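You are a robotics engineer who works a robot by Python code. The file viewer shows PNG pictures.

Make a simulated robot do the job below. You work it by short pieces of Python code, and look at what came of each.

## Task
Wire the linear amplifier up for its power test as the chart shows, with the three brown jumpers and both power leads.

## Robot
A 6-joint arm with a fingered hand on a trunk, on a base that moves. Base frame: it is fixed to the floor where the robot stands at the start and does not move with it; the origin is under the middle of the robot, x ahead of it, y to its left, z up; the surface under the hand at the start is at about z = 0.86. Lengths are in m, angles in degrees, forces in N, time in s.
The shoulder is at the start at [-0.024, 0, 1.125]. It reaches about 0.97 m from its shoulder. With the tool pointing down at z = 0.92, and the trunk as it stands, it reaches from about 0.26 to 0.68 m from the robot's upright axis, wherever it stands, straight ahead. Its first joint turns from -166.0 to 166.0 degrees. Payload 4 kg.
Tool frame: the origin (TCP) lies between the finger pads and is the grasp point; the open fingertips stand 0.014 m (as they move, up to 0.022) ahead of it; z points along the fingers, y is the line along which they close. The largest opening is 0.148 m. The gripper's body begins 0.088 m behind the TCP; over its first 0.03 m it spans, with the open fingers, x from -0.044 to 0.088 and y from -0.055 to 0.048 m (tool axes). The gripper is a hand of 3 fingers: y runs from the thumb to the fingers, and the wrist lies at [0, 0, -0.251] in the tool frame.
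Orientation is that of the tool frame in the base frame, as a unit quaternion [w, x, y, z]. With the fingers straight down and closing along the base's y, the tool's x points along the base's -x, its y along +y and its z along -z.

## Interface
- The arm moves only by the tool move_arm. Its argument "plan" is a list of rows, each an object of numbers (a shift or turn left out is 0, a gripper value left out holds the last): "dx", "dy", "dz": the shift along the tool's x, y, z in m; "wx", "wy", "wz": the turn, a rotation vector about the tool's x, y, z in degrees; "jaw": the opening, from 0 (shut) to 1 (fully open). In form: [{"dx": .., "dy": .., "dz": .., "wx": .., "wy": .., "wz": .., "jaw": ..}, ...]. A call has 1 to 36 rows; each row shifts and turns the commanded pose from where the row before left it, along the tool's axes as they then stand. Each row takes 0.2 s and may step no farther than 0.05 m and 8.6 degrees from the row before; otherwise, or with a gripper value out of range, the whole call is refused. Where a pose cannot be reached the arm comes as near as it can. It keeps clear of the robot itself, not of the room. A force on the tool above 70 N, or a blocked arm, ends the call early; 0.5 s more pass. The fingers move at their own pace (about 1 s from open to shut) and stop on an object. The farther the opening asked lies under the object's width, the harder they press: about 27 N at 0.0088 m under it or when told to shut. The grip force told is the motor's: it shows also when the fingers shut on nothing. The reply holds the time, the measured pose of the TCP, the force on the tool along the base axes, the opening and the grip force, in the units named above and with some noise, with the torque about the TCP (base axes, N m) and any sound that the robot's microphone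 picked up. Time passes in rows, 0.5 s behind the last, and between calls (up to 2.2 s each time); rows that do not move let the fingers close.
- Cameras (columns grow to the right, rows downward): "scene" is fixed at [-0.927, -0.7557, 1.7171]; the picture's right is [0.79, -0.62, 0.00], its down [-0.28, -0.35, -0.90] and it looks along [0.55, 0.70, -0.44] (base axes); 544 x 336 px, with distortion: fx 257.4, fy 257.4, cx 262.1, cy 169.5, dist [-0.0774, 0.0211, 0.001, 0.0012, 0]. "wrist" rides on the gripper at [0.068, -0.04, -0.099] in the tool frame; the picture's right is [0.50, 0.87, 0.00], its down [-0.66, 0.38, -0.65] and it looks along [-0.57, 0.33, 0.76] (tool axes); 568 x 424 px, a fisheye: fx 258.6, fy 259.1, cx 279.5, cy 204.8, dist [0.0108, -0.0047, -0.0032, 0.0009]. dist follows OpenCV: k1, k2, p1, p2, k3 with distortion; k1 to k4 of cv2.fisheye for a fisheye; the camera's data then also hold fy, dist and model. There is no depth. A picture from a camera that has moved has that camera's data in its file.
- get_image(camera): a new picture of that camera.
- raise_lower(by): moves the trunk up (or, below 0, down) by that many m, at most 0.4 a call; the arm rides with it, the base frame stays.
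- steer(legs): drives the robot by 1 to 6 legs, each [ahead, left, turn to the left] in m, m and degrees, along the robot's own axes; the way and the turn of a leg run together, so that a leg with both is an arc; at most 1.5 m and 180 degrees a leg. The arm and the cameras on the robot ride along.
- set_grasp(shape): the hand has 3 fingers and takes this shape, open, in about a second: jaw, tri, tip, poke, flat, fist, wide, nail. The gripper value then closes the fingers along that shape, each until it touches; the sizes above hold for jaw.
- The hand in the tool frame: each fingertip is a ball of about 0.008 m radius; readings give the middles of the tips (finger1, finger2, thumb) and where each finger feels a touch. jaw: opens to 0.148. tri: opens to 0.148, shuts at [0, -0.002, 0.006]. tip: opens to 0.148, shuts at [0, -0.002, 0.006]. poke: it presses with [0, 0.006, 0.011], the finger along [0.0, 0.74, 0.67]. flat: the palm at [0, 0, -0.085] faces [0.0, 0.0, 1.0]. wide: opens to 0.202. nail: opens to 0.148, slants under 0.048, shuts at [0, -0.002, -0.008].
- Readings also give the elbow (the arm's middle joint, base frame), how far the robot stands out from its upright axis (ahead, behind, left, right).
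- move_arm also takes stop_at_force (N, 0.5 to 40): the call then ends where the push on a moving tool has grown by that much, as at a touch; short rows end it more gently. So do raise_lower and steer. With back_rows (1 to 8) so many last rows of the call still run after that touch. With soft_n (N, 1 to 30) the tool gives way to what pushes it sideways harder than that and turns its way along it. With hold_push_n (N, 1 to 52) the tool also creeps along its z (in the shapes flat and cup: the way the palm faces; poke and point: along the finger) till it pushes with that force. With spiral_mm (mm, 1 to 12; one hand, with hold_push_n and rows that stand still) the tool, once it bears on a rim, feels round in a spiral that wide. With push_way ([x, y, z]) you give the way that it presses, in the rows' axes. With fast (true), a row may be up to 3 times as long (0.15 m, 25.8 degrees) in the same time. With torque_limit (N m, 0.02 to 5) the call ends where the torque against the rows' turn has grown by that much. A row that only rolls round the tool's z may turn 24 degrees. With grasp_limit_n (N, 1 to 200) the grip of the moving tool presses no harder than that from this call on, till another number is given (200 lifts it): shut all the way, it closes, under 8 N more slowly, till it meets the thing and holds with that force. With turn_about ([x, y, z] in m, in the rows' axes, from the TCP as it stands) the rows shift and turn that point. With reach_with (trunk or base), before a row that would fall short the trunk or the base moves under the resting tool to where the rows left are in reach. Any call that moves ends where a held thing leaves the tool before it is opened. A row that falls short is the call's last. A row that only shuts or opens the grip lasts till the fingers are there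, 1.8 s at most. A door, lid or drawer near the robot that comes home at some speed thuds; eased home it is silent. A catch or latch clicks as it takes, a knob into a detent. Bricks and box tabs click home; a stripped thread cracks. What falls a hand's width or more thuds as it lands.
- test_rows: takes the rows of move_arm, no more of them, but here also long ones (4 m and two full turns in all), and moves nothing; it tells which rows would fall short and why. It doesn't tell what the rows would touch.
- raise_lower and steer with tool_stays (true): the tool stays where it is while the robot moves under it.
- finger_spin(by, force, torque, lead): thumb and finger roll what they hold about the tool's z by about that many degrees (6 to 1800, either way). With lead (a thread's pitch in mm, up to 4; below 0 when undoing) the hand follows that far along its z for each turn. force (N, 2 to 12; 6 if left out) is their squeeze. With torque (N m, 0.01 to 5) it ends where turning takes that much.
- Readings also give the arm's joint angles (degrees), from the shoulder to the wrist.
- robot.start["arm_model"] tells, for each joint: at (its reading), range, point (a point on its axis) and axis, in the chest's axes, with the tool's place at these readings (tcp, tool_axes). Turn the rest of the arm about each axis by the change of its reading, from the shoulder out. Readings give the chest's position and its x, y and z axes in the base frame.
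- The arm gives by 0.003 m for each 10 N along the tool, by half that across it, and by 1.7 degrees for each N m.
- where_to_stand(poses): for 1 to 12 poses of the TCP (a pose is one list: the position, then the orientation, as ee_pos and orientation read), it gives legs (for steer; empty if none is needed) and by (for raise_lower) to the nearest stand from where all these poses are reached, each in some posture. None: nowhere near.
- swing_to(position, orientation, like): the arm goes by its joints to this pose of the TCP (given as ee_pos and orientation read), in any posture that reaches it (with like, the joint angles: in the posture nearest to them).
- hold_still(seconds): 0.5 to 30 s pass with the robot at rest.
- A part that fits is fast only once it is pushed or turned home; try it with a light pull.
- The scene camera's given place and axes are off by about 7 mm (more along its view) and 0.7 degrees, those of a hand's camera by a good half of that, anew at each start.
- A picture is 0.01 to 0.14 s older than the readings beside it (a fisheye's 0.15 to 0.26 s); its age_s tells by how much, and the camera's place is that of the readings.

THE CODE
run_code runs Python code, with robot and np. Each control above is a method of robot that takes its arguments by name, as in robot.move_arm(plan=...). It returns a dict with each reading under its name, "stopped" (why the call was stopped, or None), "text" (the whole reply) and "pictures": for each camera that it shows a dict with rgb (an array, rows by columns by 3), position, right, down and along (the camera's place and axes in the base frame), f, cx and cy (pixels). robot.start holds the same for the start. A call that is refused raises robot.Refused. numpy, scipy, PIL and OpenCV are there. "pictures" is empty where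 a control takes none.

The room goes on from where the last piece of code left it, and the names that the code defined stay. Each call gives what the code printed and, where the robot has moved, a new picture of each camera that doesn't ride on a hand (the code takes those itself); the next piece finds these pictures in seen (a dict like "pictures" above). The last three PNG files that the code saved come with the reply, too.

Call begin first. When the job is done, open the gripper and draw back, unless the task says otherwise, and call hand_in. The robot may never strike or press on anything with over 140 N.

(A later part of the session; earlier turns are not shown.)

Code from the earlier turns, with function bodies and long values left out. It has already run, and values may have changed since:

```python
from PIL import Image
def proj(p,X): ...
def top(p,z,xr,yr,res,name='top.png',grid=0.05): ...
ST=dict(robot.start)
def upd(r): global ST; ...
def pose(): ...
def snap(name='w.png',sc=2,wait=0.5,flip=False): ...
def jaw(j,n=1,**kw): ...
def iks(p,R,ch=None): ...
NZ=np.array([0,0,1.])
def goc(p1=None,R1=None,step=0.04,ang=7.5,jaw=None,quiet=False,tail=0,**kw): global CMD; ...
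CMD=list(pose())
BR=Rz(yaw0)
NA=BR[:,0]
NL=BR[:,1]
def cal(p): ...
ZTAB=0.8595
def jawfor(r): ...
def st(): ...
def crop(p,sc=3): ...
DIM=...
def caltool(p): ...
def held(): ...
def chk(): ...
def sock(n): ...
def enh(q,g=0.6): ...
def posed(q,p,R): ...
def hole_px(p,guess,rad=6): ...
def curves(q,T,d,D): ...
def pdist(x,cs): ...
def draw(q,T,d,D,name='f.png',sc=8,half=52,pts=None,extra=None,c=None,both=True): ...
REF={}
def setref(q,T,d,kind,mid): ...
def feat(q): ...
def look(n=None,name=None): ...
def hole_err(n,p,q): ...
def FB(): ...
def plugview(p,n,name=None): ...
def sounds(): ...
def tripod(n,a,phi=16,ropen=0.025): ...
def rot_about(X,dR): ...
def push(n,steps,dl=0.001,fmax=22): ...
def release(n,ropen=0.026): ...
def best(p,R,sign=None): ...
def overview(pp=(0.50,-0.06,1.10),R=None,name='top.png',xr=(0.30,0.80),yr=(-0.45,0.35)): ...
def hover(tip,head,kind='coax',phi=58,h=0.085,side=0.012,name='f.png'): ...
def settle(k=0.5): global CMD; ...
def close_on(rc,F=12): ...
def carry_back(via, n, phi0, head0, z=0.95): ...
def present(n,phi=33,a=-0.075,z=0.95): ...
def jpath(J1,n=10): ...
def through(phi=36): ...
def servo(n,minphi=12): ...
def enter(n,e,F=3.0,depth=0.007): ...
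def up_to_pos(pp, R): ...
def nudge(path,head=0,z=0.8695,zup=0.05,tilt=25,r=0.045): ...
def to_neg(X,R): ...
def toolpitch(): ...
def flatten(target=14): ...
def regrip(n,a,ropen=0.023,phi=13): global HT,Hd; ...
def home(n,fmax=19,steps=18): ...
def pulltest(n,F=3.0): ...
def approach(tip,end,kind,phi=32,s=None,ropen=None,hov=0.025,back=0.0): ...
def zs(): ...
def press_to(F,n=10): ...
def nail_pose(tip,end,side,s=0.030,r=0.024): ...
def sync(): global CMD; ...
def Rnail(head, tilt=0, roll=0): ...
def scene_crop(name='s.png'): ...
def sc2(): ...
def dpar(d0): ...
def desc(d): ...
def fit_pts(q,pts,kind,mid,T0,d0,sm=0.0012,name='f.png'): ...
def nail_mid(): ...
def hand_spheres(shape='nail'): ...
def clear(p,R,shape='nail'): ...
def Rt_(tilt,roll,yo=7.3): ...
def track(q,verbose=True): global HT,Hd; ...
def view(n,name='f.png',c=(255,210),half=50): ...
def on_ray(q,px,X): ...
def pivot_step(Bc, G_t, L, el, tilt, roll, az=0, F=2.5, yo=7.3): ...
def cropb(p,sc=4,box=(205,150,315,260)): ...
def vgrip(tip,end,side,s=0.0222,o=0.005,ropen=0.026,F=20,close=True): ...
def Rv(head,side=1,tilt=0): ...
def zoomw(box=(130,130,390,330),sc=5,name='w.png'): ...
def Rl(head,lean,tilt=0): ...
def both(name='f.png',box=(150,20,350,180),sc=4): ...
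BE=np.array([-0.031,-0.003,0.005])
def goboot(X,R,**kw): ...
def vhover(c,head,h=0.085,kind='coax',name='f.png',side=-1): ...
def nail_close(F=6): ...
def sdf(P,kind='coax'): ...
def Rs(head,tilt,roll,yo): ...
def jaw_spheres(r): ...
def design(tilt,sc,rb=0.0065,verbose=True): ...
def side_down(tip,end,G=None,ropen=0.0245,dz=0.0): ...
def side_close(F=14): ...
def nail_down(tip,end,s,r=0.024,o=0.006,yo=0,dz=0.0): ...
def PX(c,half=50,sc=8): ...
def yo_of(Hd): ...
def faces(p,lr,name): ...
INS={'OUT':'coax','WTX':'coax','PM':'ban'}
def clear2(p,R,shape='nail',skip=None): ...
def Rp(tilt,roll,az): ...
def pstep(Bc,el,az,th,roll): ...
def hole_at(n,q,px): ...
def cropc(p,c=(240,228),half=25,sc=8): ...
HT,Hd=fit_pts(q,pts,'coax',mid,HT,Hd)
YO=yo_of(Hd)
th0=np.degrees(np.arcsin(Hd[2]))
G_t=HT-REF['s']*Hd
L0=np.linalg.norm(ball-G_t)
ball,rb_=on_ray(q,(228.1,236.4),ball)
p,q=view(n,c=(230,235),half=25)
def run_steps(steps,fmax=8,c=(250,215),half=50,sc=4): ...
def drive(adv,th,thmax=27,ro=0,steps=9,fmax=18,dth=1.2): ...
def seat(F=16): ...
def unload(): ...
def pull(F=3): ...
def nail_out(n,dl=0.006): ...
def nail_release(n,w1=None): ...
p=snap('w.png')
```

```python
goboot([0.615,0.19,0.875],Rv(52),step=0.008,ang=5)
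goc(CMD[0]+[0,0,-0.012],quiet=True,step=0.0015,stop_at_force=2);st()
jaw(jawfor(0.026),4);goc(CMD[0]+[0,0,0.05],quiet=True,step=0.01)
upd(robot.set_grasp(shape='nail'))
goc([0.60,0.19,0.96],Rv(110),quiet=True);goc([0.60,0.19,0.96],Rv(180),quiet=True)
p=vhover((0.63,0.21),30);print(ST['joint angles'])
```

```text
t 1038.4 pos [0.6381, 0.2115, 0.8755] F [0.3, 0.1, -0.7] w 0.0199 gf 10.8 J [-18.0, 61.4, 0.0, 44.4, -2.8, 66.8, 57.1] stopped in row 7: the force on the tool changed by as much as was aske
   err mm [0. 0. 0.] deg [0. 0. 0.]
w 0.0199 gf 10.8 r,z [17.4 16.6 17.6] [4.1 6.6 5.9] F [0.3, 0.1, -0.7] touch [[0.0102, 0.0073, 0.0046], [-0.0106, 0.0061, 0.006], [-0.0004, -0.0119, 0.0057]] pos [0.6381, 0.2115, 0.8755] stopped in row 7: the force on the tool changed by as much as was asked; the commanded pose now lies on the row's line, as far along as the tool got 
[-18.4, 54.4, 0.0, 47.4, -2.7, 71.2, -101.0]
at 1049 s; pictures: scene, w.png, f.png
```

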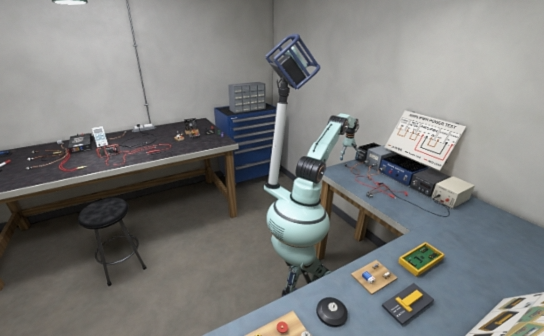

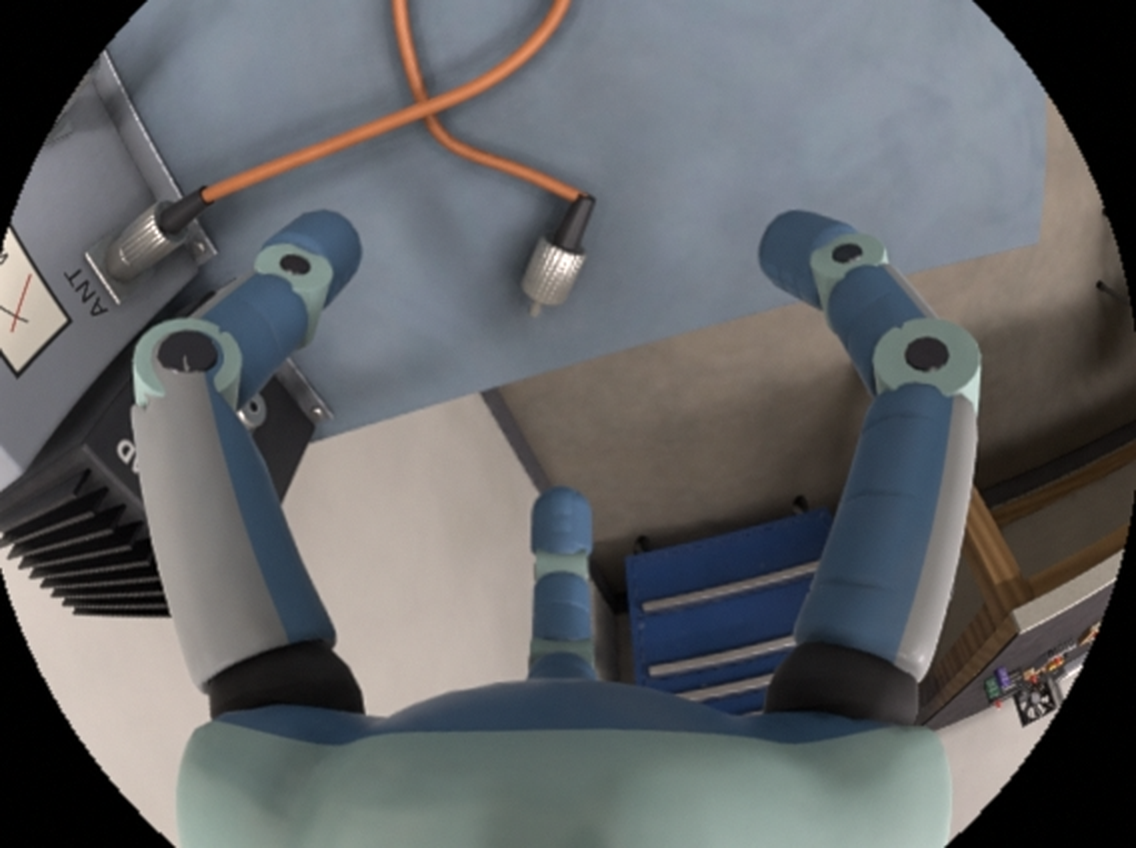

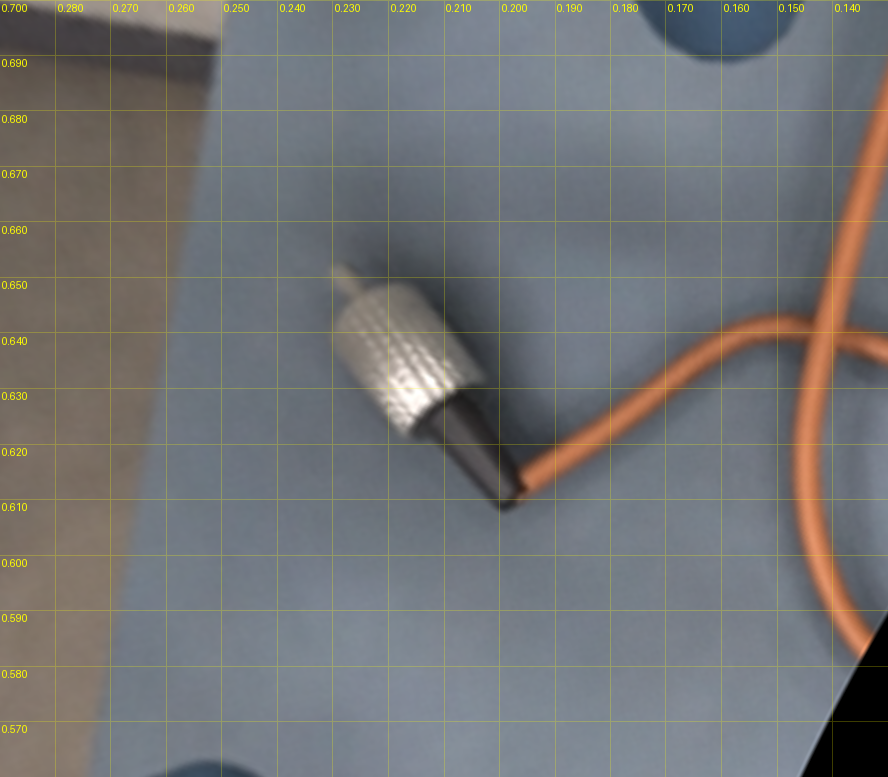

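```python
def coax_pick(tip,end,s=0.035):
    X,R,head=nail_down(tip,end,s,r=0.0255,o=0.005,yo=10)
    goc(CMD[0]+[0,0,0.0008],quiet=True)
    a=crop(snap(None))
    jaw(0.0,4,grasp_limit_n=7);st();b=crop(snap(None))
    goc(CMD[0]+[0,0,0.014],quiet=True,step=0.004,tail=1);st();c=crop(snap(None))
    Image.fromarray(np.hstack([a,b,c])).save('f.png');return head
head=coax_pick((0.6518,0.2298),(0.610,0.1977))
```

```text
t 1058.5 pos [0.6209, 0.2137, 0.8598] F [-0.6, 0.7, 1.7] w 0.035 gf 0.1 J [-18.4, 58.9, 0.0, 52.4, -2.7, 61.3, -118.0] stopped in row 25: the force on the tool changed by as much as was ask
   err mm [0. 0. 0.] deg [0. 0. 0.]
head 37.5 off mm [-0.1  1.3  0.3] tips z [0.8681 0.8676 0.8678]
w 0.035 gf 0.1 r,z [24.5 25.6 25.4] [-8.3 -7.7 -8. ] F [-0.6, 0.7, 1.7] touch [[0.0186, 0.0103, 0.0001], None, None] pos [0.6209, 0.2137, 0.8598] stopped in row 25: the force on the tool changed by as much as was asked; the commanded pose now lies on the row's line, as far along as the tool got 
w 0.0169 gf 4.9 r,z [ 8.1 13.8 17.4] [-10.7 -10.   -9.3] F [-0.11, 0.24, 0.25] touch [[0.007, -0.0031, -0.0099], [-0.0117, -0.0002, -0.0093], [-0.0022, -0.012, -0.0104]] pos [0.6211, 0.2131, 0.8606]  
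w 0.013 gf 5.1 r,z [ 7.3 12.9 17.7] [-9.9 -8.  -7.7] F [0.1, -0.1, -0.6] touch [[0.0064, -0.0024, -0.0092], [-0.0093, 0.0013, -0.0088], [-0.0009, -0.0115, -0.0086]] pos [0.6218, 0.2137, 0.8753]
at 1064 s; pictures: scene, f.png
```

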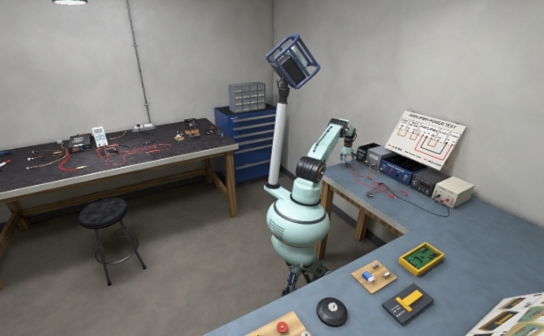

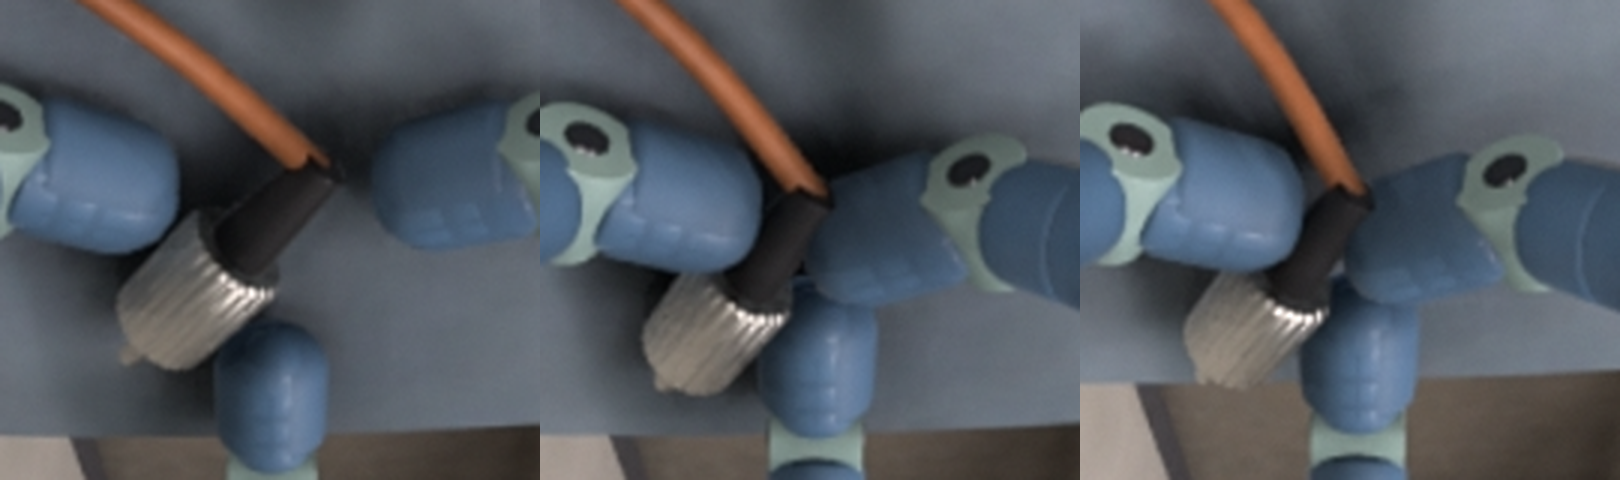

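```python
n='DL';H=sock(n)
P,R=pstep(H-0.015*NA-0.002*NZ,10,4,th0,-3);print(iks(P,R)[0],iks(*pstep(H+0.002*NA,10,4,th0,-3))[0])
goc(P-0.05*NA,R,quiet=True,step=0.008,ang=4);chk()
goc(P,R,quiet=True,step=0.006);settle(0.5);st()
p=snap(None);q=caltool(p);mid=nail_mid()
draw(enh(q),HT,Hd,DIM['coax'],'f.png',half=50,sc=8,c=(252,212),extra=[CMD[1].T@(sock(n)-CMD[0])]);
```

```text
Traceback (most recent call last):
  File "code174", line 3, in <module>
    P,R=pstep(H-0.015*NA-0.002*NZ,10,4,th0,-3);print(iks(P,R)[0],iks(*pstep(H+0.002*NA,10,4,th0,-3))[0])
                                                                 ~~~~~~~~~~~~~~~~~~~~~~~~~~~~~~~~~~~^^^
IndexError: list index out of range
at 1064 s; pictures: none, as the robot has not moved
```

```python
for el,az,th,ro,adv in [(10,4,th0,-3,0.002),(10,4,th0,3,0.002),(12,4,th0,0,0.002),(13,4,th0,3,0.002),(15,4,th0,3,0.002),(9,3,9,3,0.004),(4,1,15,2,0.005),(0,0,20,0,0.007),(0,0,27,0,0.014)]:
    P,R=pstep(H+adv*NA,el,az,th,ro);print(el,az,round(th),ro,adv,clear2(P,R,skip=n),iks(P,R)[:1])
print(ST['chest position'],ST['trunk travel left (down, up)'])
```

```text
10 4 2 -3 0.002 {'panel': 6.1, 'table': 18.5} []
10 4 2 3 0.002 {'panel': 6.6, 'table': 20.5} [(array([-15.,  72.,   0.,  21.,  -4.,  67., -74.]), 19.0)]
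12 4 2 0 0.002 {'panel': 7.3, 'table': 17.2} [(array([-16.,  71.,   0.,  25.,  -8.,  64., -71.]), 23.0)]
13 4 2 3 0.002 {'panel': 8.2, 'table': 17.1} [(array([-16.,  67.,   0.,  34.,  -6.,  57., -72.]), 32.0)]
15 4 2 3 0.002 {'panel': 9.2, 'table': 14.8} [(array([-16.,  64.,   0.,  39.,  -7.,  52., -71.]), 37.0)]
9 3 9 3 0.004 {'panel': 7.7, 'table': 18.3} [(array([-16.,  64.,   0.,  40.,  -8.,  51., -69.]), 38.0)]
4 1 15 2 0.005 {'panel': 6.3, 'table': 20.8} [(array([-17.,  64.,   0.,  40., -11.,  51., -65.]), 38.0)]
0 0 20 0 0.007 {'panel': 4.3, 'table': 22.3} [(array([-18.,  64.,   0.,  38., -14.,  53., -62.]), 36.0)]
0 0 27 0 0.014 {'panel': 2.4, 'table': 19.2} [(array([-18.,  61.,   0.,  48., -22.,  42., -54.]), 46.0)]
[-0.0546, 0.0013, 1.1312] [-0.275, 0.042]
at 1064 s; pictures: none, as the robot has not moved
```

```python
P,R=pstep(H-0.015*NA-0.002*NZ,13,4,th0,3)
goc(P-0.05*NA,R,quiet=True,step=0.008,ang=4);chk()
goc(P,R,quiet=True,step=0.006);settle(0.5);st();print(ST['joint angles'])
p=snap(None);q=caltool(p);mid=nail_mid()
draw(enh(q),HT,Hd,DIM['coax'],'f.png',half=50,sc=8,c=(252,212),extra=[CMD[1].T@(sock(n)-CMD[0])]);
```

```text
w 0.0132 gf 4.6 r,z [ 7.3 12.9 18.3] [ -9.9  -8.  -10. ] F [0.09, 0.21, -0.2] touch [[0.0057, -0.0028, -0.0088], [-0.0112, 0.0015, -0.0094], [-0.0016, -0.0124, -0.009]] pos [0.7102, 0.2004, 0.8817]  
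[-16.4, 61.6, 0.0, 44.2, -6.7, 51.8, -70.8]
at 1070 s; pictures: scene, f.png
```

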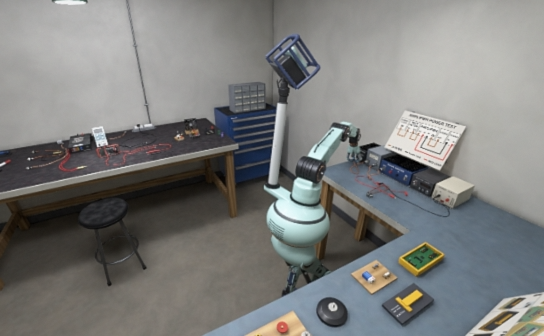

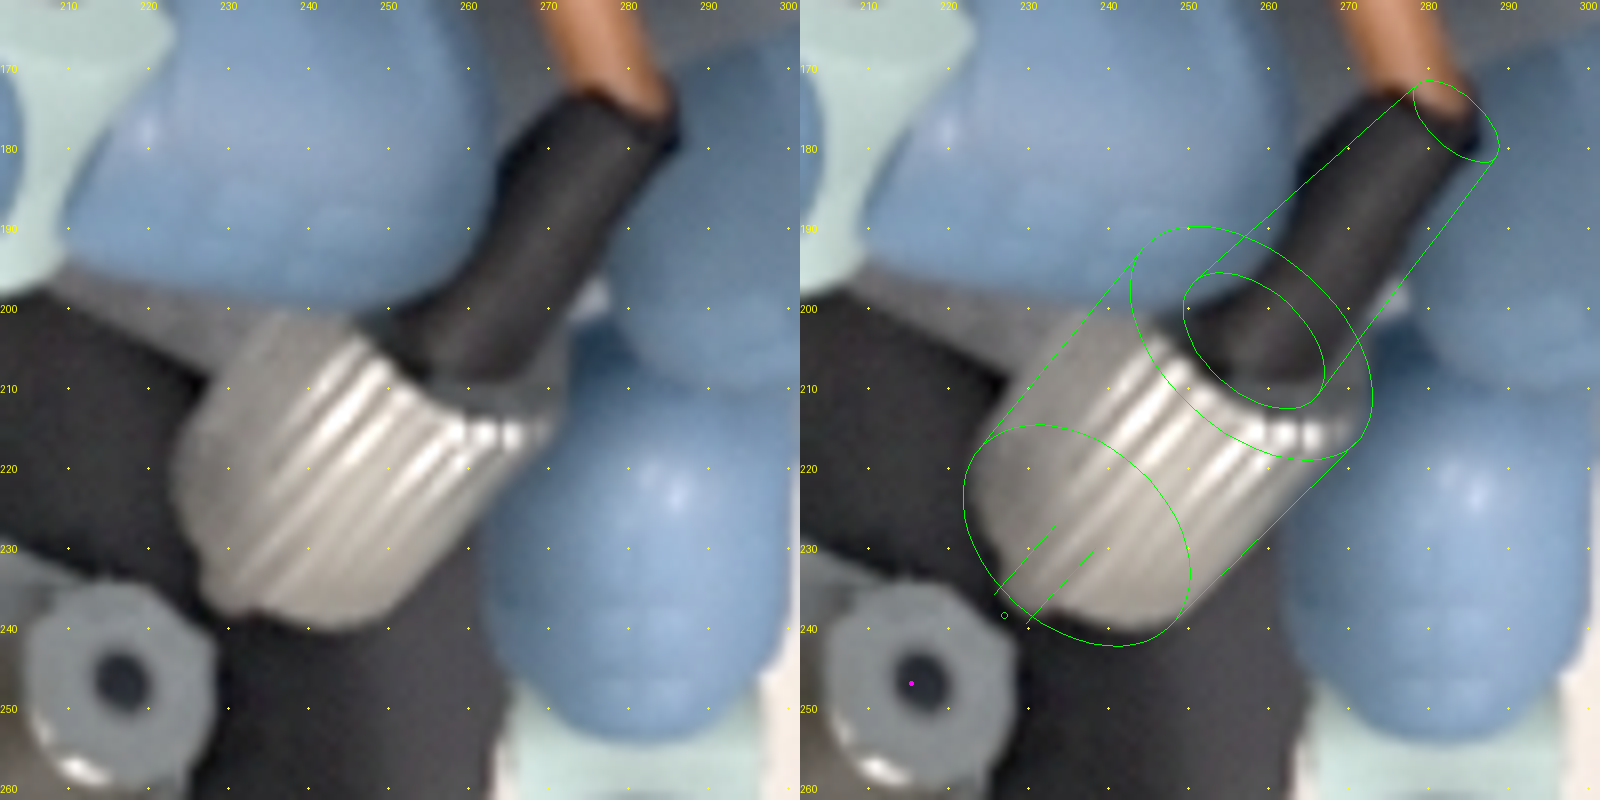

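```python
f_=PX((252,212),50,8)
pts=dict(tip=f_([(218,607)]),endc=f_([(632,112)]),boot=f_([(505,158),(560,103),(575,290),(665,165)]),rear=f_([(360,335),(410,388),(480,418),(555,415)]),front=f_([(169,480),(195,555),(330,631),(395,610)]),bar=f_([(250,325),(195,400),(470,525),(530,455)]))
HT,Hd=fit_pts(q,pts,'coax',mid,HT,Hd,name='f0.png')
def setgrip():
    global YO,th0,ball,G_t,L0
    setref(q,HT,Hd,REF['kind'],mid);YO=yo_of(Hd);th0=np.degrees(np.arcsin(Hd[2]))
    ball=HT-DIM[REF['kind']]['rp']*Hd;G_t=HT-REF['s']*Hd;L0=np.linalg.norm(ball-G_t)
setgrip()
H=hole_at(n,q,f_([(123,684)])[0]);print((H-sock(n))@BR*1000,proj(q,ball))
ball,rb_=on_ray(q,f_([(226,590)])[0],ball)
R=pstep(H,12,4,th0,3)[1];rw=R@rb_;print(ball,rw@BR,iks(H+0.002*NA-R@ball,R)[:1])
goc(H-0.005*rw-R@ball,R,quiet=True,step=0.003,ang=2,tail=1)
p,q=view(n,c=(230,235),half=25);st()
```

```text
tip [-40.7 -10.1  -7.6] d [-0.997 -0.082  0.006] theta(from tip plane) 0.4 azim -175.3 pinch s=38.8 off [-0.   0.1 -0.8] res [-0.1 -0.2  3.9 -5.   0.3  0.1 -0.2  0.5  0.6  0.6  1.7  0.9 -0.4  0.1  0.1 -1.8 -3.2 -3.   1.2  0.6 -0.   0.1 -0.7]
[ 0.      0.8774 -0.3203] [229.4729 236.3168]
[-0.0388 -0.01   -0.0072] [ 0.8072  0.3485 -0.4765] [(array([-15.,  73.,   0.,  20.,  -4.,  67., -73.]), 18.0)]
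w 0.0132 gf 4.4 r,z [ 7.3 12.9 18.3] [ -9.9  -8.  -10. ] F [-0.3, -0.22, -0.81] touch [[0.0063, -0.0021, -0.0096], [-0.0113, 0.0009, -0.0083], [-0.0016, -0.0119, -0.0089]] pos [0.7201, 0.1981, 0.8909]
at 1072 s; pictures: scene, f0.png, f.png
```

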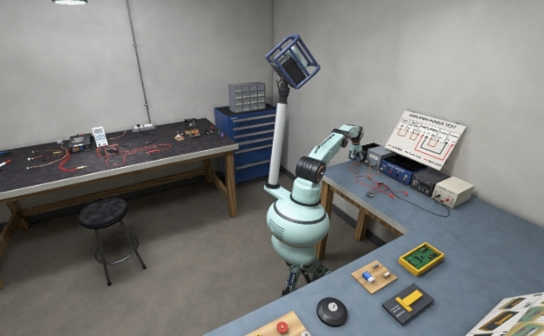

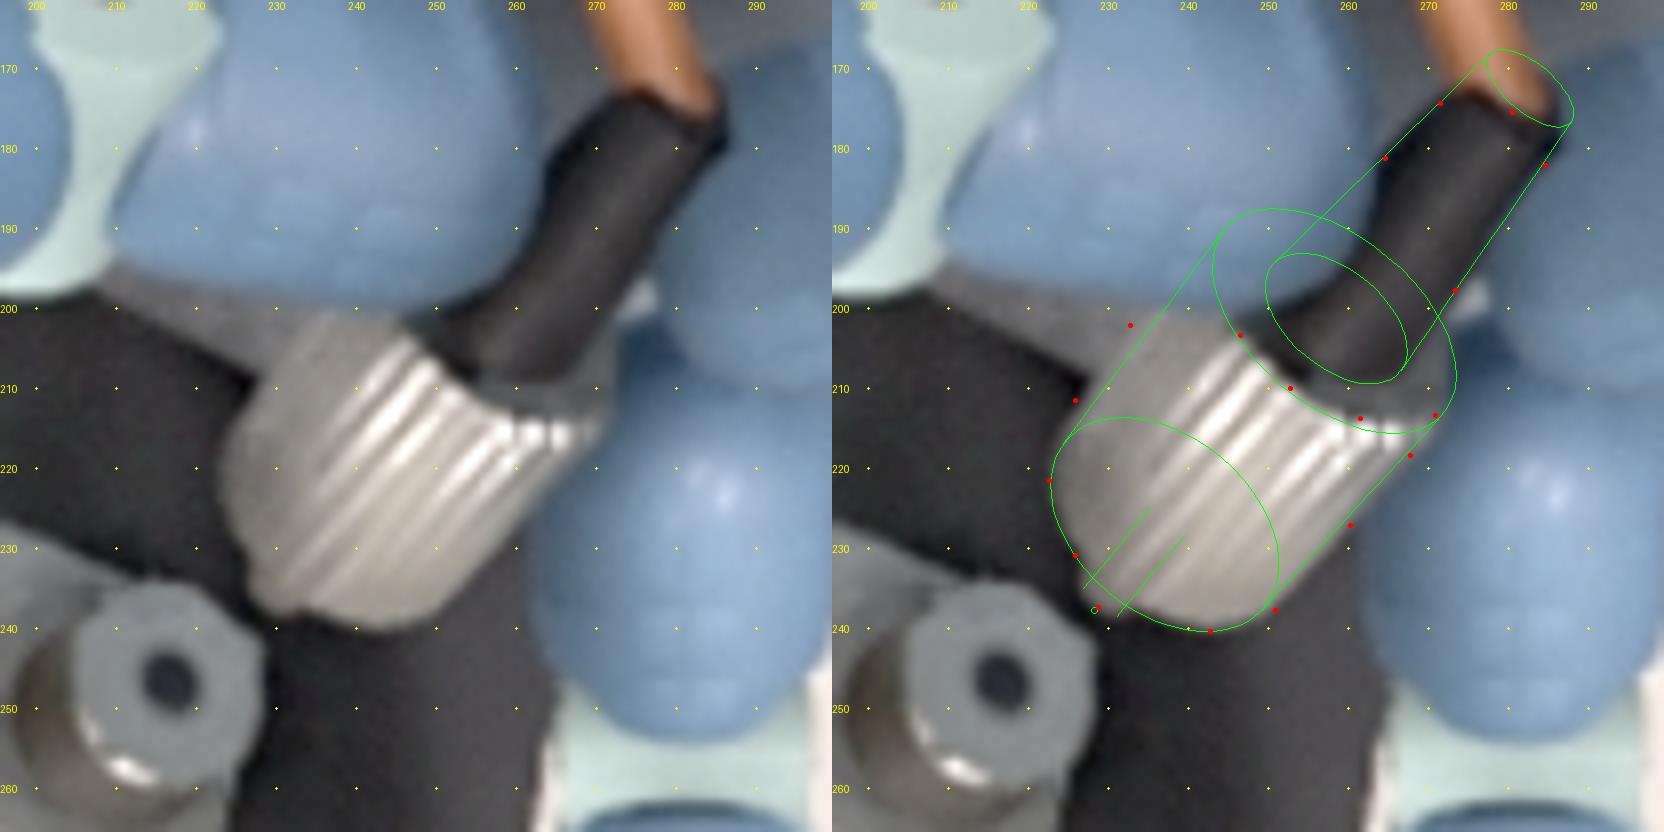

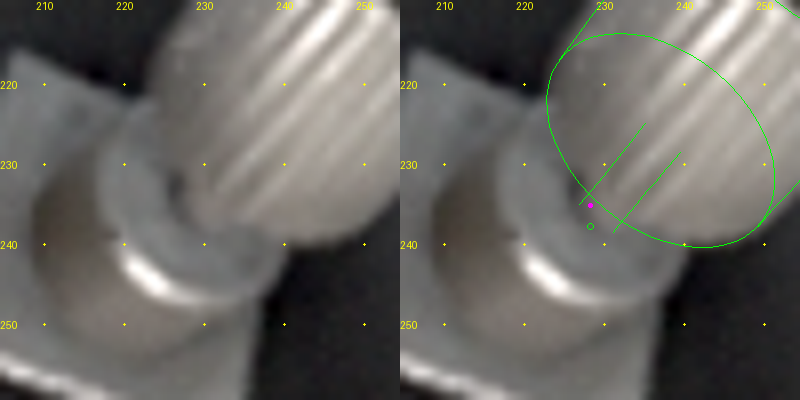

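```python
H=hole_at(n,q,(229.4,234.2));print((H-sock(n))@BR*1000)
def enter2(R,F=2.0):
    rw=R@rb_;ims=[]
    goc(H-0.004*rw-R@ball,R,quiet=True,step=0.002,ang=1,tail=1);ims.append(cropc(snap(None),(235,225),35,6))
    r=goc(H+0.0003*rw-R@ball,quiet=True,step=0.0007,stop_at_force=F);ims.append(cropc(snap(None),(235,225),35,6));print(FB(),(CMD[0]+R@ball-H)@BR*1000)
    if not r['stopped']:
        r=goc(CMD[0]+0.0025*NA,quiet=True,step=0.0005,stop_at_force=F);ims.append(cropc(snap(None),(235,225),35,6));print(FB(),(CMD[0]+R@ball-H)@BR*1000)
    Image.fromarray(np.hstack(ims)).save('f.png');st();print(clear2(*pose(),skip=n),ST['joint angles'])
enter2(pstep(H,13.5,4,th0,3)[1])
```

```text
[-0.      0.5265 -0.8676]
[-1.3 -0.2 -0.4] [ 0.2458  0.1048 -0.1364]
t 1076.6 pos [0.7259, 0.1994, 0.8847] F [-1.7, 0.3, -0.2] w 0.013 gf 7.2 J [-15.7, 68.8, 0.0, 28.4, -4.7, 61.7, -72.0] stopped in row 6: the force on the tool changed by as much as was aske
   err mm [0. 0. 0.] deg [0. 0. 0.]
[-1.8 -0.5 -0.2] [ 0.8106  1.0341 -0.2177]
w 0.0126 gf 5.3 r,z [ 7.2 12.9 18.3] [-8.8 -9.1 -7.6] F [-1.9, -0.13, -0.19] touch [[0.006, -0.0018, -0.0094], [-0.0116, 0.0009, -0.0088], [-0.0013, -0.0123, -0.0088]] pos [0.7259, 0.1995, 0.8847]  
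{'panel': 7.3, 'table': 18.9} [-15.7, 68.8, 0.0, 28.4, -4.7, 61.7, -72.1]
at 1077 s; pictures: scene, f.png
```

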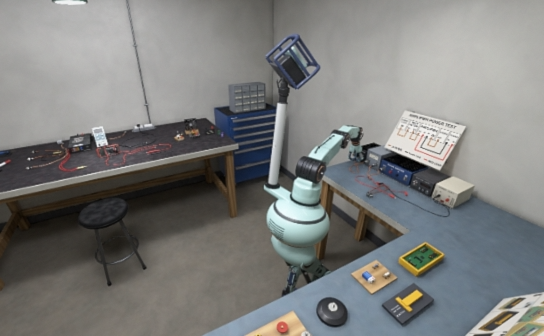

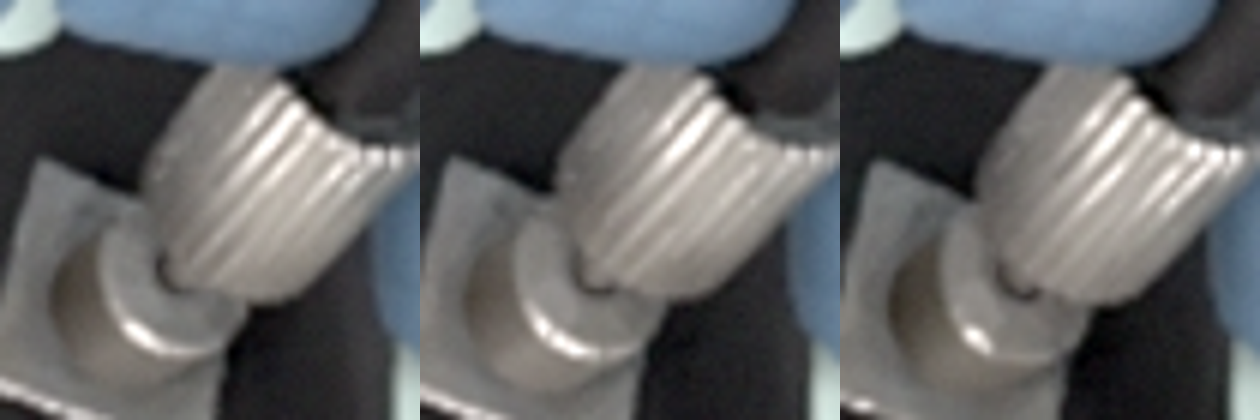

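```python
run_steps([(11,3,3,3,0.0019),(8.5,2.3,6,3,0.0029),(6,1.5,9,3,0.0039),(3.5,1,12.5,3,0.0049),(1.5,0,15.5,3,0.0059),(0.5,0,18,3,0.0069)],fmax=7)
```

```text
(11, 3, 3, 0.0019) [-3.3 -0.2 -0.8] gf 7.2 w 0.0122 [] {'panel': 6.3, 'table': 19.9}
(8.5, 2.3, 6, 0.0029) [-5.5 -1.3 -1.3] gf 7.2 w 0.0121 [] {'panel': 5.4, 'table': 21.3}
(6, 1.5, 9, 0.0039) [-4.8  0.3 -1.1] gf 7.2 w 0.0121 [] {'panel': 4.4, 'table': 22.7}
(3.5, 1, 12, 0.0049) [-6.7  0.3 -2.1] gf 6.6 w 0.0119 [] {'panel': 3.8, 'table': 23.8}
(1.5, 0, 16, 0.0059) [-8.2 -1.4 -2.7] gf 7.2 w 0.0119 [] {'panel': 2.8, 'table': 25.2}
w 0.0119 gf 7.2 r,z [ 4.8 12.9 17.9] [-10.   -9.1  -8.2] F [-8.29, 0.1, -2.73] touch [[0.0056, -0.0028, -0.0105], [-0.0109, 0.0009, -0.009], [-0.003, -0.013, -0.0046]] pos [0.7307, 0.1989, 0.8912]
at 1084 s; pictures: scene, f.png
```

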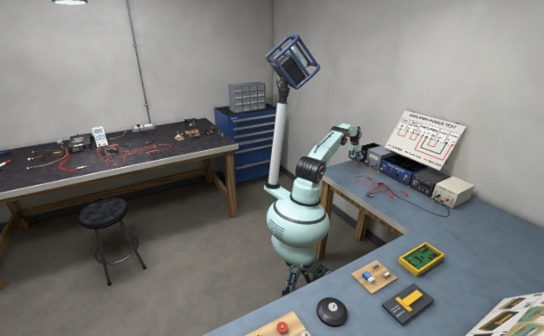

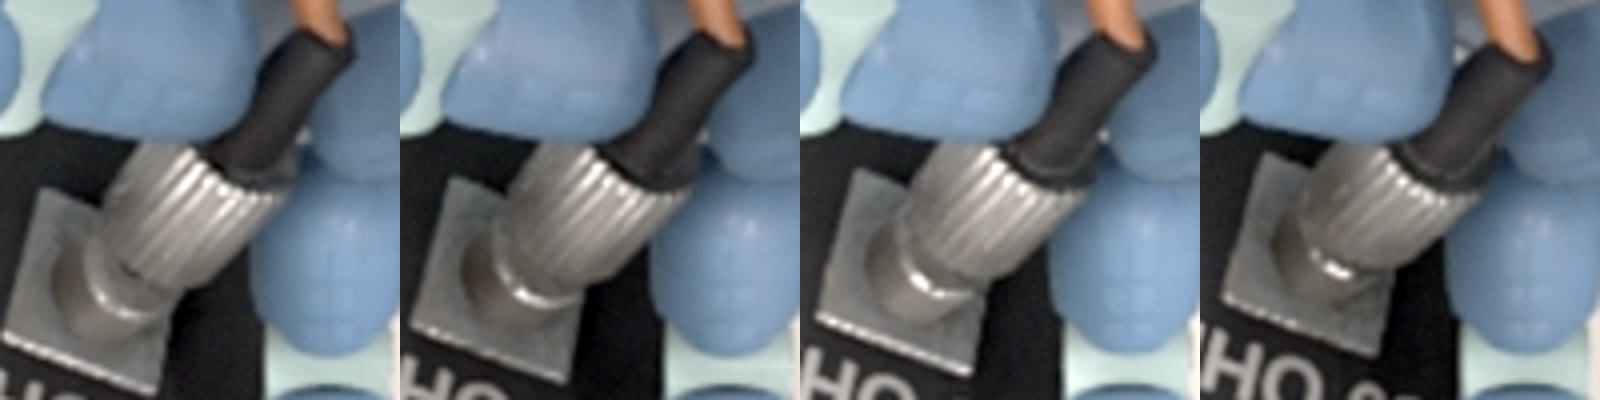

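```python
p=snap(None);q=caltool(p);pp,R=pose()
d=R.T@NA;T=R.T@(H+0.004*NA-pp)
draw(enh(q),T,d,DIM['coax'],'f.png',half=45,sc=9,c=(255,205),extra=[R.T@(H-pp)]);st()
```

```text
w 0.0119 gf 7.0 r,z [ 4.8 12.9 17.9] [-10.   -9.1  -8.2] F [-7.37, 0.36, -2.83] touch [[0.005, -0.0023, -0.0099], [-0.0106, 0.0017, -0.0081], [-0.0031, -0.013, -0.005]] pos [0.7307, 0.1989, 0.8912]
at 1084 s; pictures: scene, f.png
```

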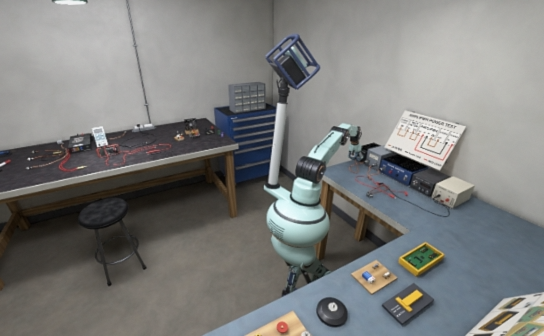

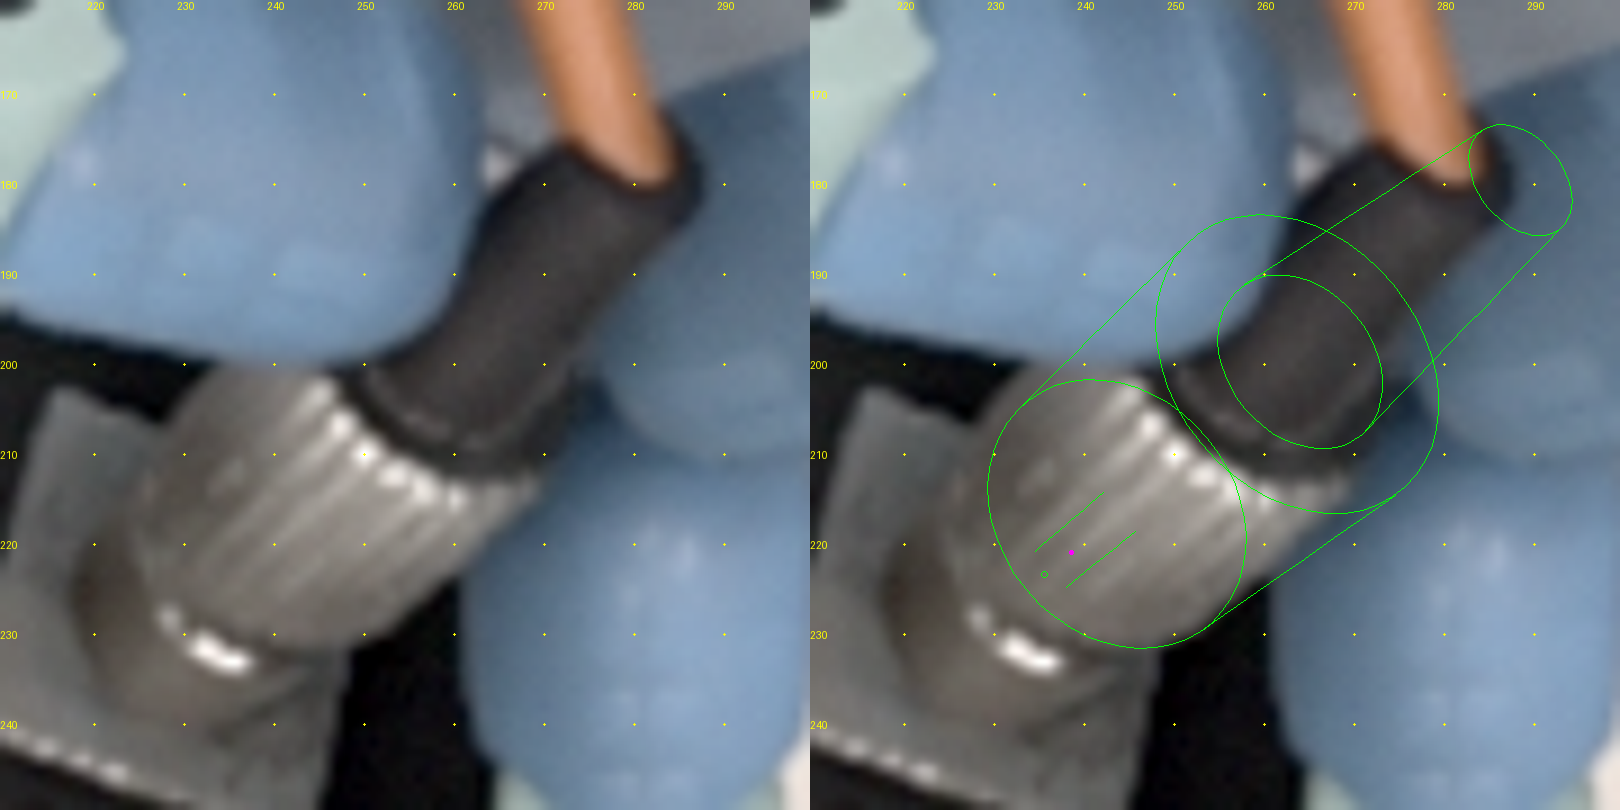

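```python
def drive(adv,th,thmax=24,ro=0,steps=12,fmax=23,dth=1.2,off=None):
    ims=[];snapd=False;off=np.zeros(3) if off is None else off
    for i in range(steps):
        adv+=0.001;th=min(thmax,th+dth);f=FB()
        if f[2]<-2.0: off=off-0.0005*NZ
        if f[2]>1.5: off=off+0.0005*NZ
        if abs(f[1])>3: off=off+0.0004*np.sign(f[1])*NL
        P,R=pstep(H+adv*NA+off,0,0,th,ro)
        goc(P,R,quiet=True,step=0.001,ang=1.3,tail=1);sd=sounds()
        p=snap(None);sd+=sounds();snapd|=any('snap' in x for x in sd);ims.append(cropc(p,(255,210),50,4))
        print(round(adv,4),round(th,1),(off@BR*1000).round(1),FB(),'gf',ST['grip_force'],'w',ST['width'],sd,clear2(*pose(),skip=n))
        if not held() or FB()[0]<-(15 if snapd else fmax): st();break
    Image.fromarray(np.hstack(ims[-4:])).save('f.png');return adv,th,snapd,off
jaw(0.0,1,grasp_limit_n=9)
adv,th,snapd,off=drive(0.0059,17,ro=3,steps=6)
```

```text
0.0069 18.2 [ 0.   0.  -0.5] [-7.1 -1.1 -2.8] gf 8.9 w 0.0122 [] {'panel': 3.9, 'table': 25.5}
0.0079 19.4 [ 0.  0. -1.] [-8.6 -0.8 -2.4] gf 9.3 w 0.0122 [] {'panel': 4.1, 'table': 22.5}
0.0089 20.6 [ 0.   0.  -1.5] [-11.2  -2.2  -4.1] gf 9.1 w 0.0122 [] {'panel': 4.7, 'table': 22.6}
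0.0099 21.8 [ 0.  0. -2.] [-8.6 -2.  -1. ] gf 9.1 w 0.0122 [] {'panel': 5.1, 'table': 21.9}
0.0109 23.0 [ 0.  0. -2.] [-9.5 -0.8 -2.3] gf 9.0 w 0.0122 [] {'panel': 6.0, 'table': 20.8}
0.0119 24 [ 0.   0.  -2.5] [-12.2  -2.   -2.6] gf 8.8 w 0.0122 [] {'panel': 5.7, 'table': 21.3}
at 1093 s; pictures: scene, f.png
```

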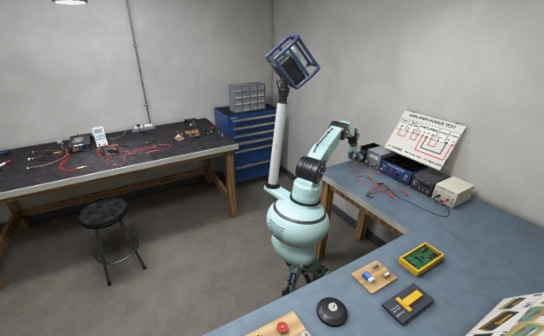

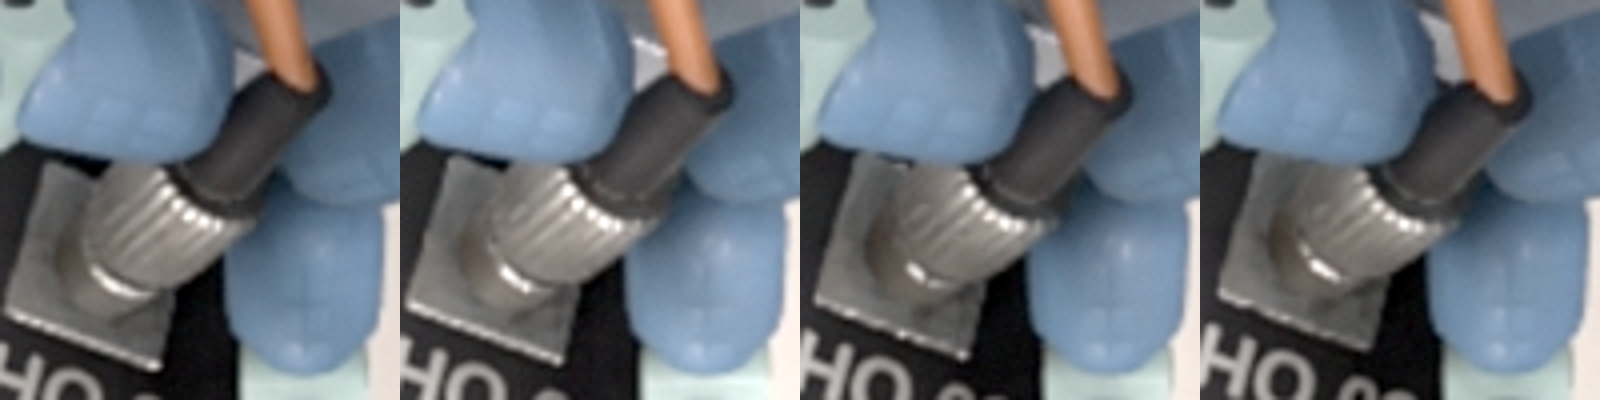

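```python
def overlay(depth=0.006,hpx=None):
    p=snap(None);q=caltool(p);pp,R=pose()
    d=R.T@NA;T=R.T@(H+depth*NA-pp)
    I=draw(enh(q),T,d,DIM[REF['kind']],None,half=45,sc=9,c=(255,205),extra=[R.T@(H-pp)]+[R.T@(H+0.0125*NA+a*0.0115*NL+b*0.0115*NZ-pp) for a in(1,-1) for b in (1,-1)])
    I.save('f.png');st();return q
q=overlay()
```

```text
w 0.0122 gf 8.8 r,z [ 5.7 12.6 18.1] [-10.1 -10.4  -8.6] F [-12.54, 0.19, -2.8] touch [[0.0034, -0.0033, -0.0112], [-0.0093, 0.0007, -0.0081], [-0.0027, -0.0144, -0.0061]] pos [0.7343, 0.1986, 0.892]
at 1093 s; pictures: scene, f.png
```

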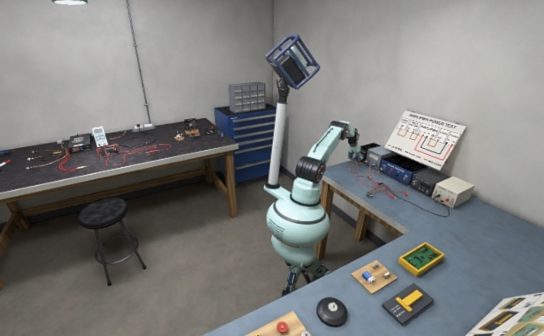

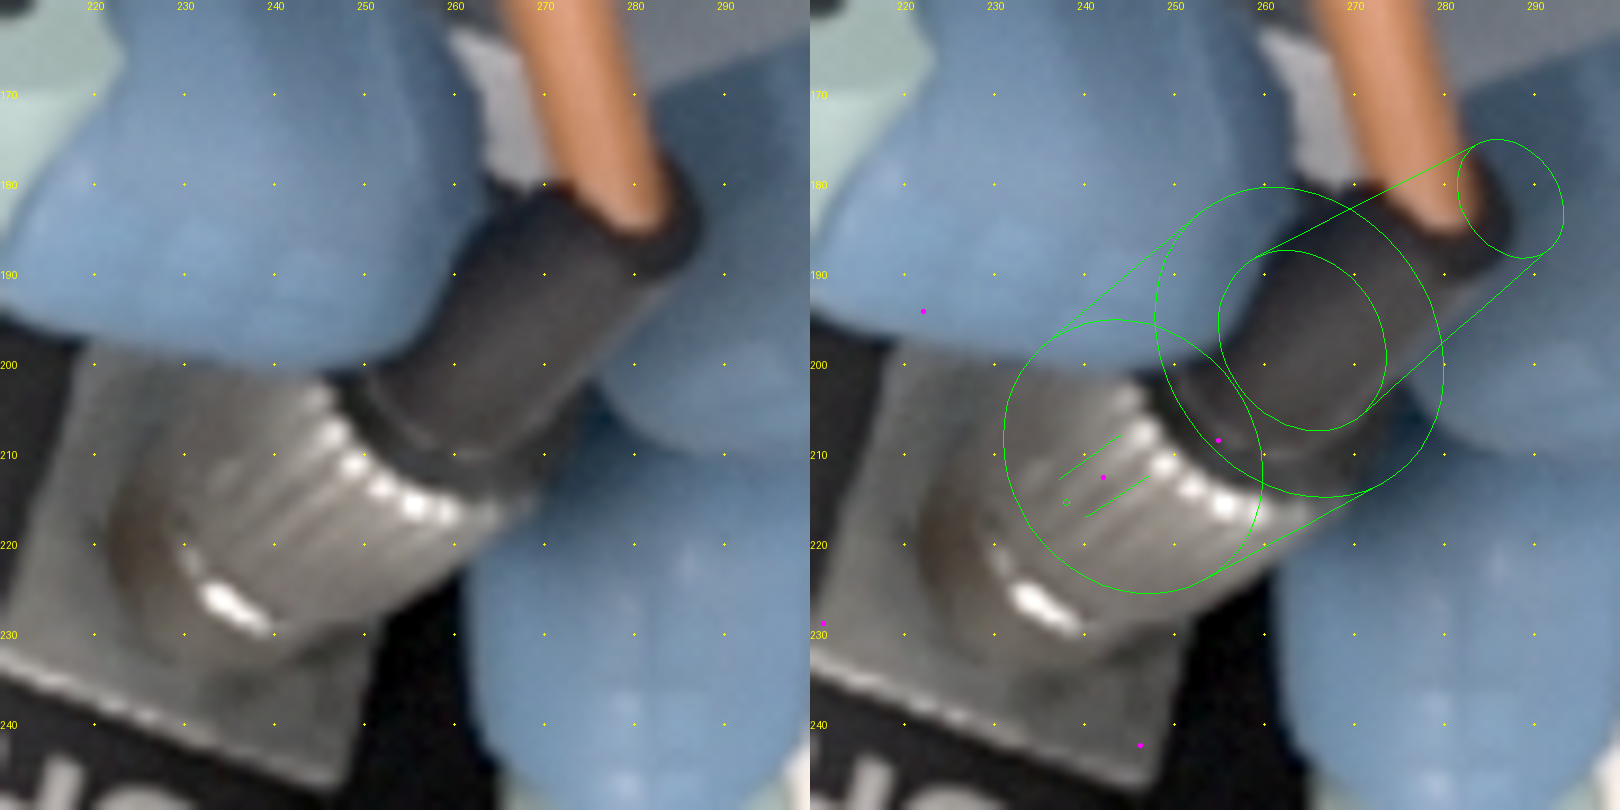

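```python
def drive2(adv,th,off,ro=0,steps=6,fmax=23,dth=0,thmax=28):
    ims=[];snapd=False
    for i in range(steps):
        adv+=0.001;th=min(thmax,th+dth)
        P,R=pstep(H+adv*NA+off,0,0,th,ro)
        goc(P,R,quiet=True,step=0.001,ang=1.3,tail=1);sd=sounds()
        p=snap(None);sd+=sounds();snapd|=any('snap' in x for x in sd);ims.append(cropc(p,(255,210),50,4))
        print(round(adv,4),round(th,1),FB(),'gf',ST['grip_force'],'w',ST['width'],sd,clear2(*pose(),skip=n))
        if not held() or FB()[0]<-(15 if snapd else fmax): st();break
    Image.fromarray(np.hstack(ims[-4:])).save('f.png');return adv,th,snapd
off=0.0012*NL-0.0018*NZ
adv,th,snapd=drive2(adv,th,off,ro=3,steps=7)
```

```text
0.0129 24 [-9.9 -2.6 -1.8] gf 8.9 w 0.0122 [] {'panel': 3.0, 'table': 21.2}
0.0139 24 [-9.9 -2.6 -1.8] gf 9.4 w 0.0122 ['heard: snap'] {'panel': 1.9, 'table': 21.2}
0.0149 24 [-11.3  -2.7  -0.7] gf 9.3 w 0.0122 [] {'panel': 1.2, 'table': 20.2}
0.0159 24 [-14.6  -3.7  -1.5] gf 9.0 w 0.0119 [] {'panel': 1.0, 'table': 20.3}
0.0169 24 [-16.9  -2.6  -2.1] gf 9.0 w 0.012 [] {'panel': 0.8, 'table': 20.1}
w 0.012 gf 9.0 r,z [ 5.5 11.7 18.1] [ -9.6 -10.2  -8.6] F [-17.1, 0.38, -2.13] touch [[0.0049, -0.0036, -0.0121], [-0.0084, 0.0011, -0.009], [-0.0039, -0.0145, -0.0062]] pos [0.7397, 0.1984, 0.8906]
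at 1099 s; pictures: scene, f.png
```

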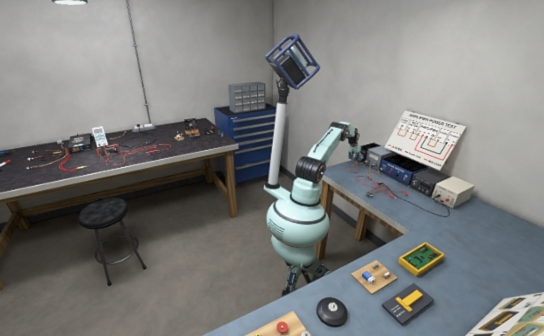

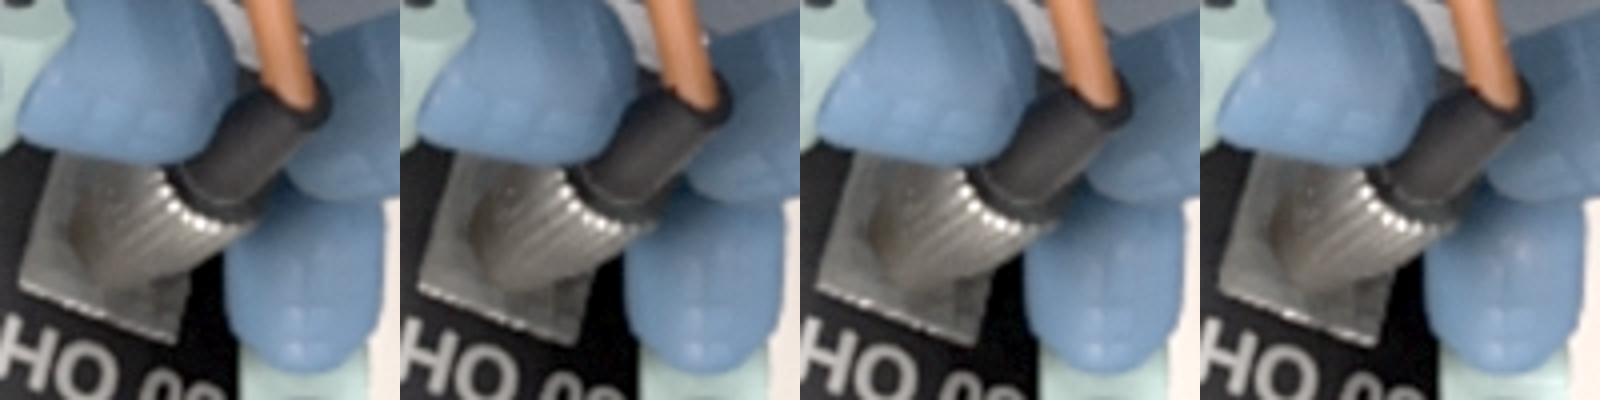

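```python
unload();pull(2.5);unload();INS['DL']='coax'
p=nail_release(n)
```

```text
unloaded [0.9 0.1 0.6]
pull [ 3.7  0.6 -0.5] moved -0.5 []
unloaded [ 1.6 -0.1  0.3]
loose [ 0.4 -0.2 -0. ] {'panel': 1.7, 'table': 19.8} [None, None, [-0.0039, -0.0136, -0.009]]
[1.1 0.1 0.2]
{'panel': 8.1, 'table': 14.9} None
[0.7 0.4 0.4] None
[-0.4 -0.5  1.1] None
at 1115 s; pictures: scene, w.png, f.png
```

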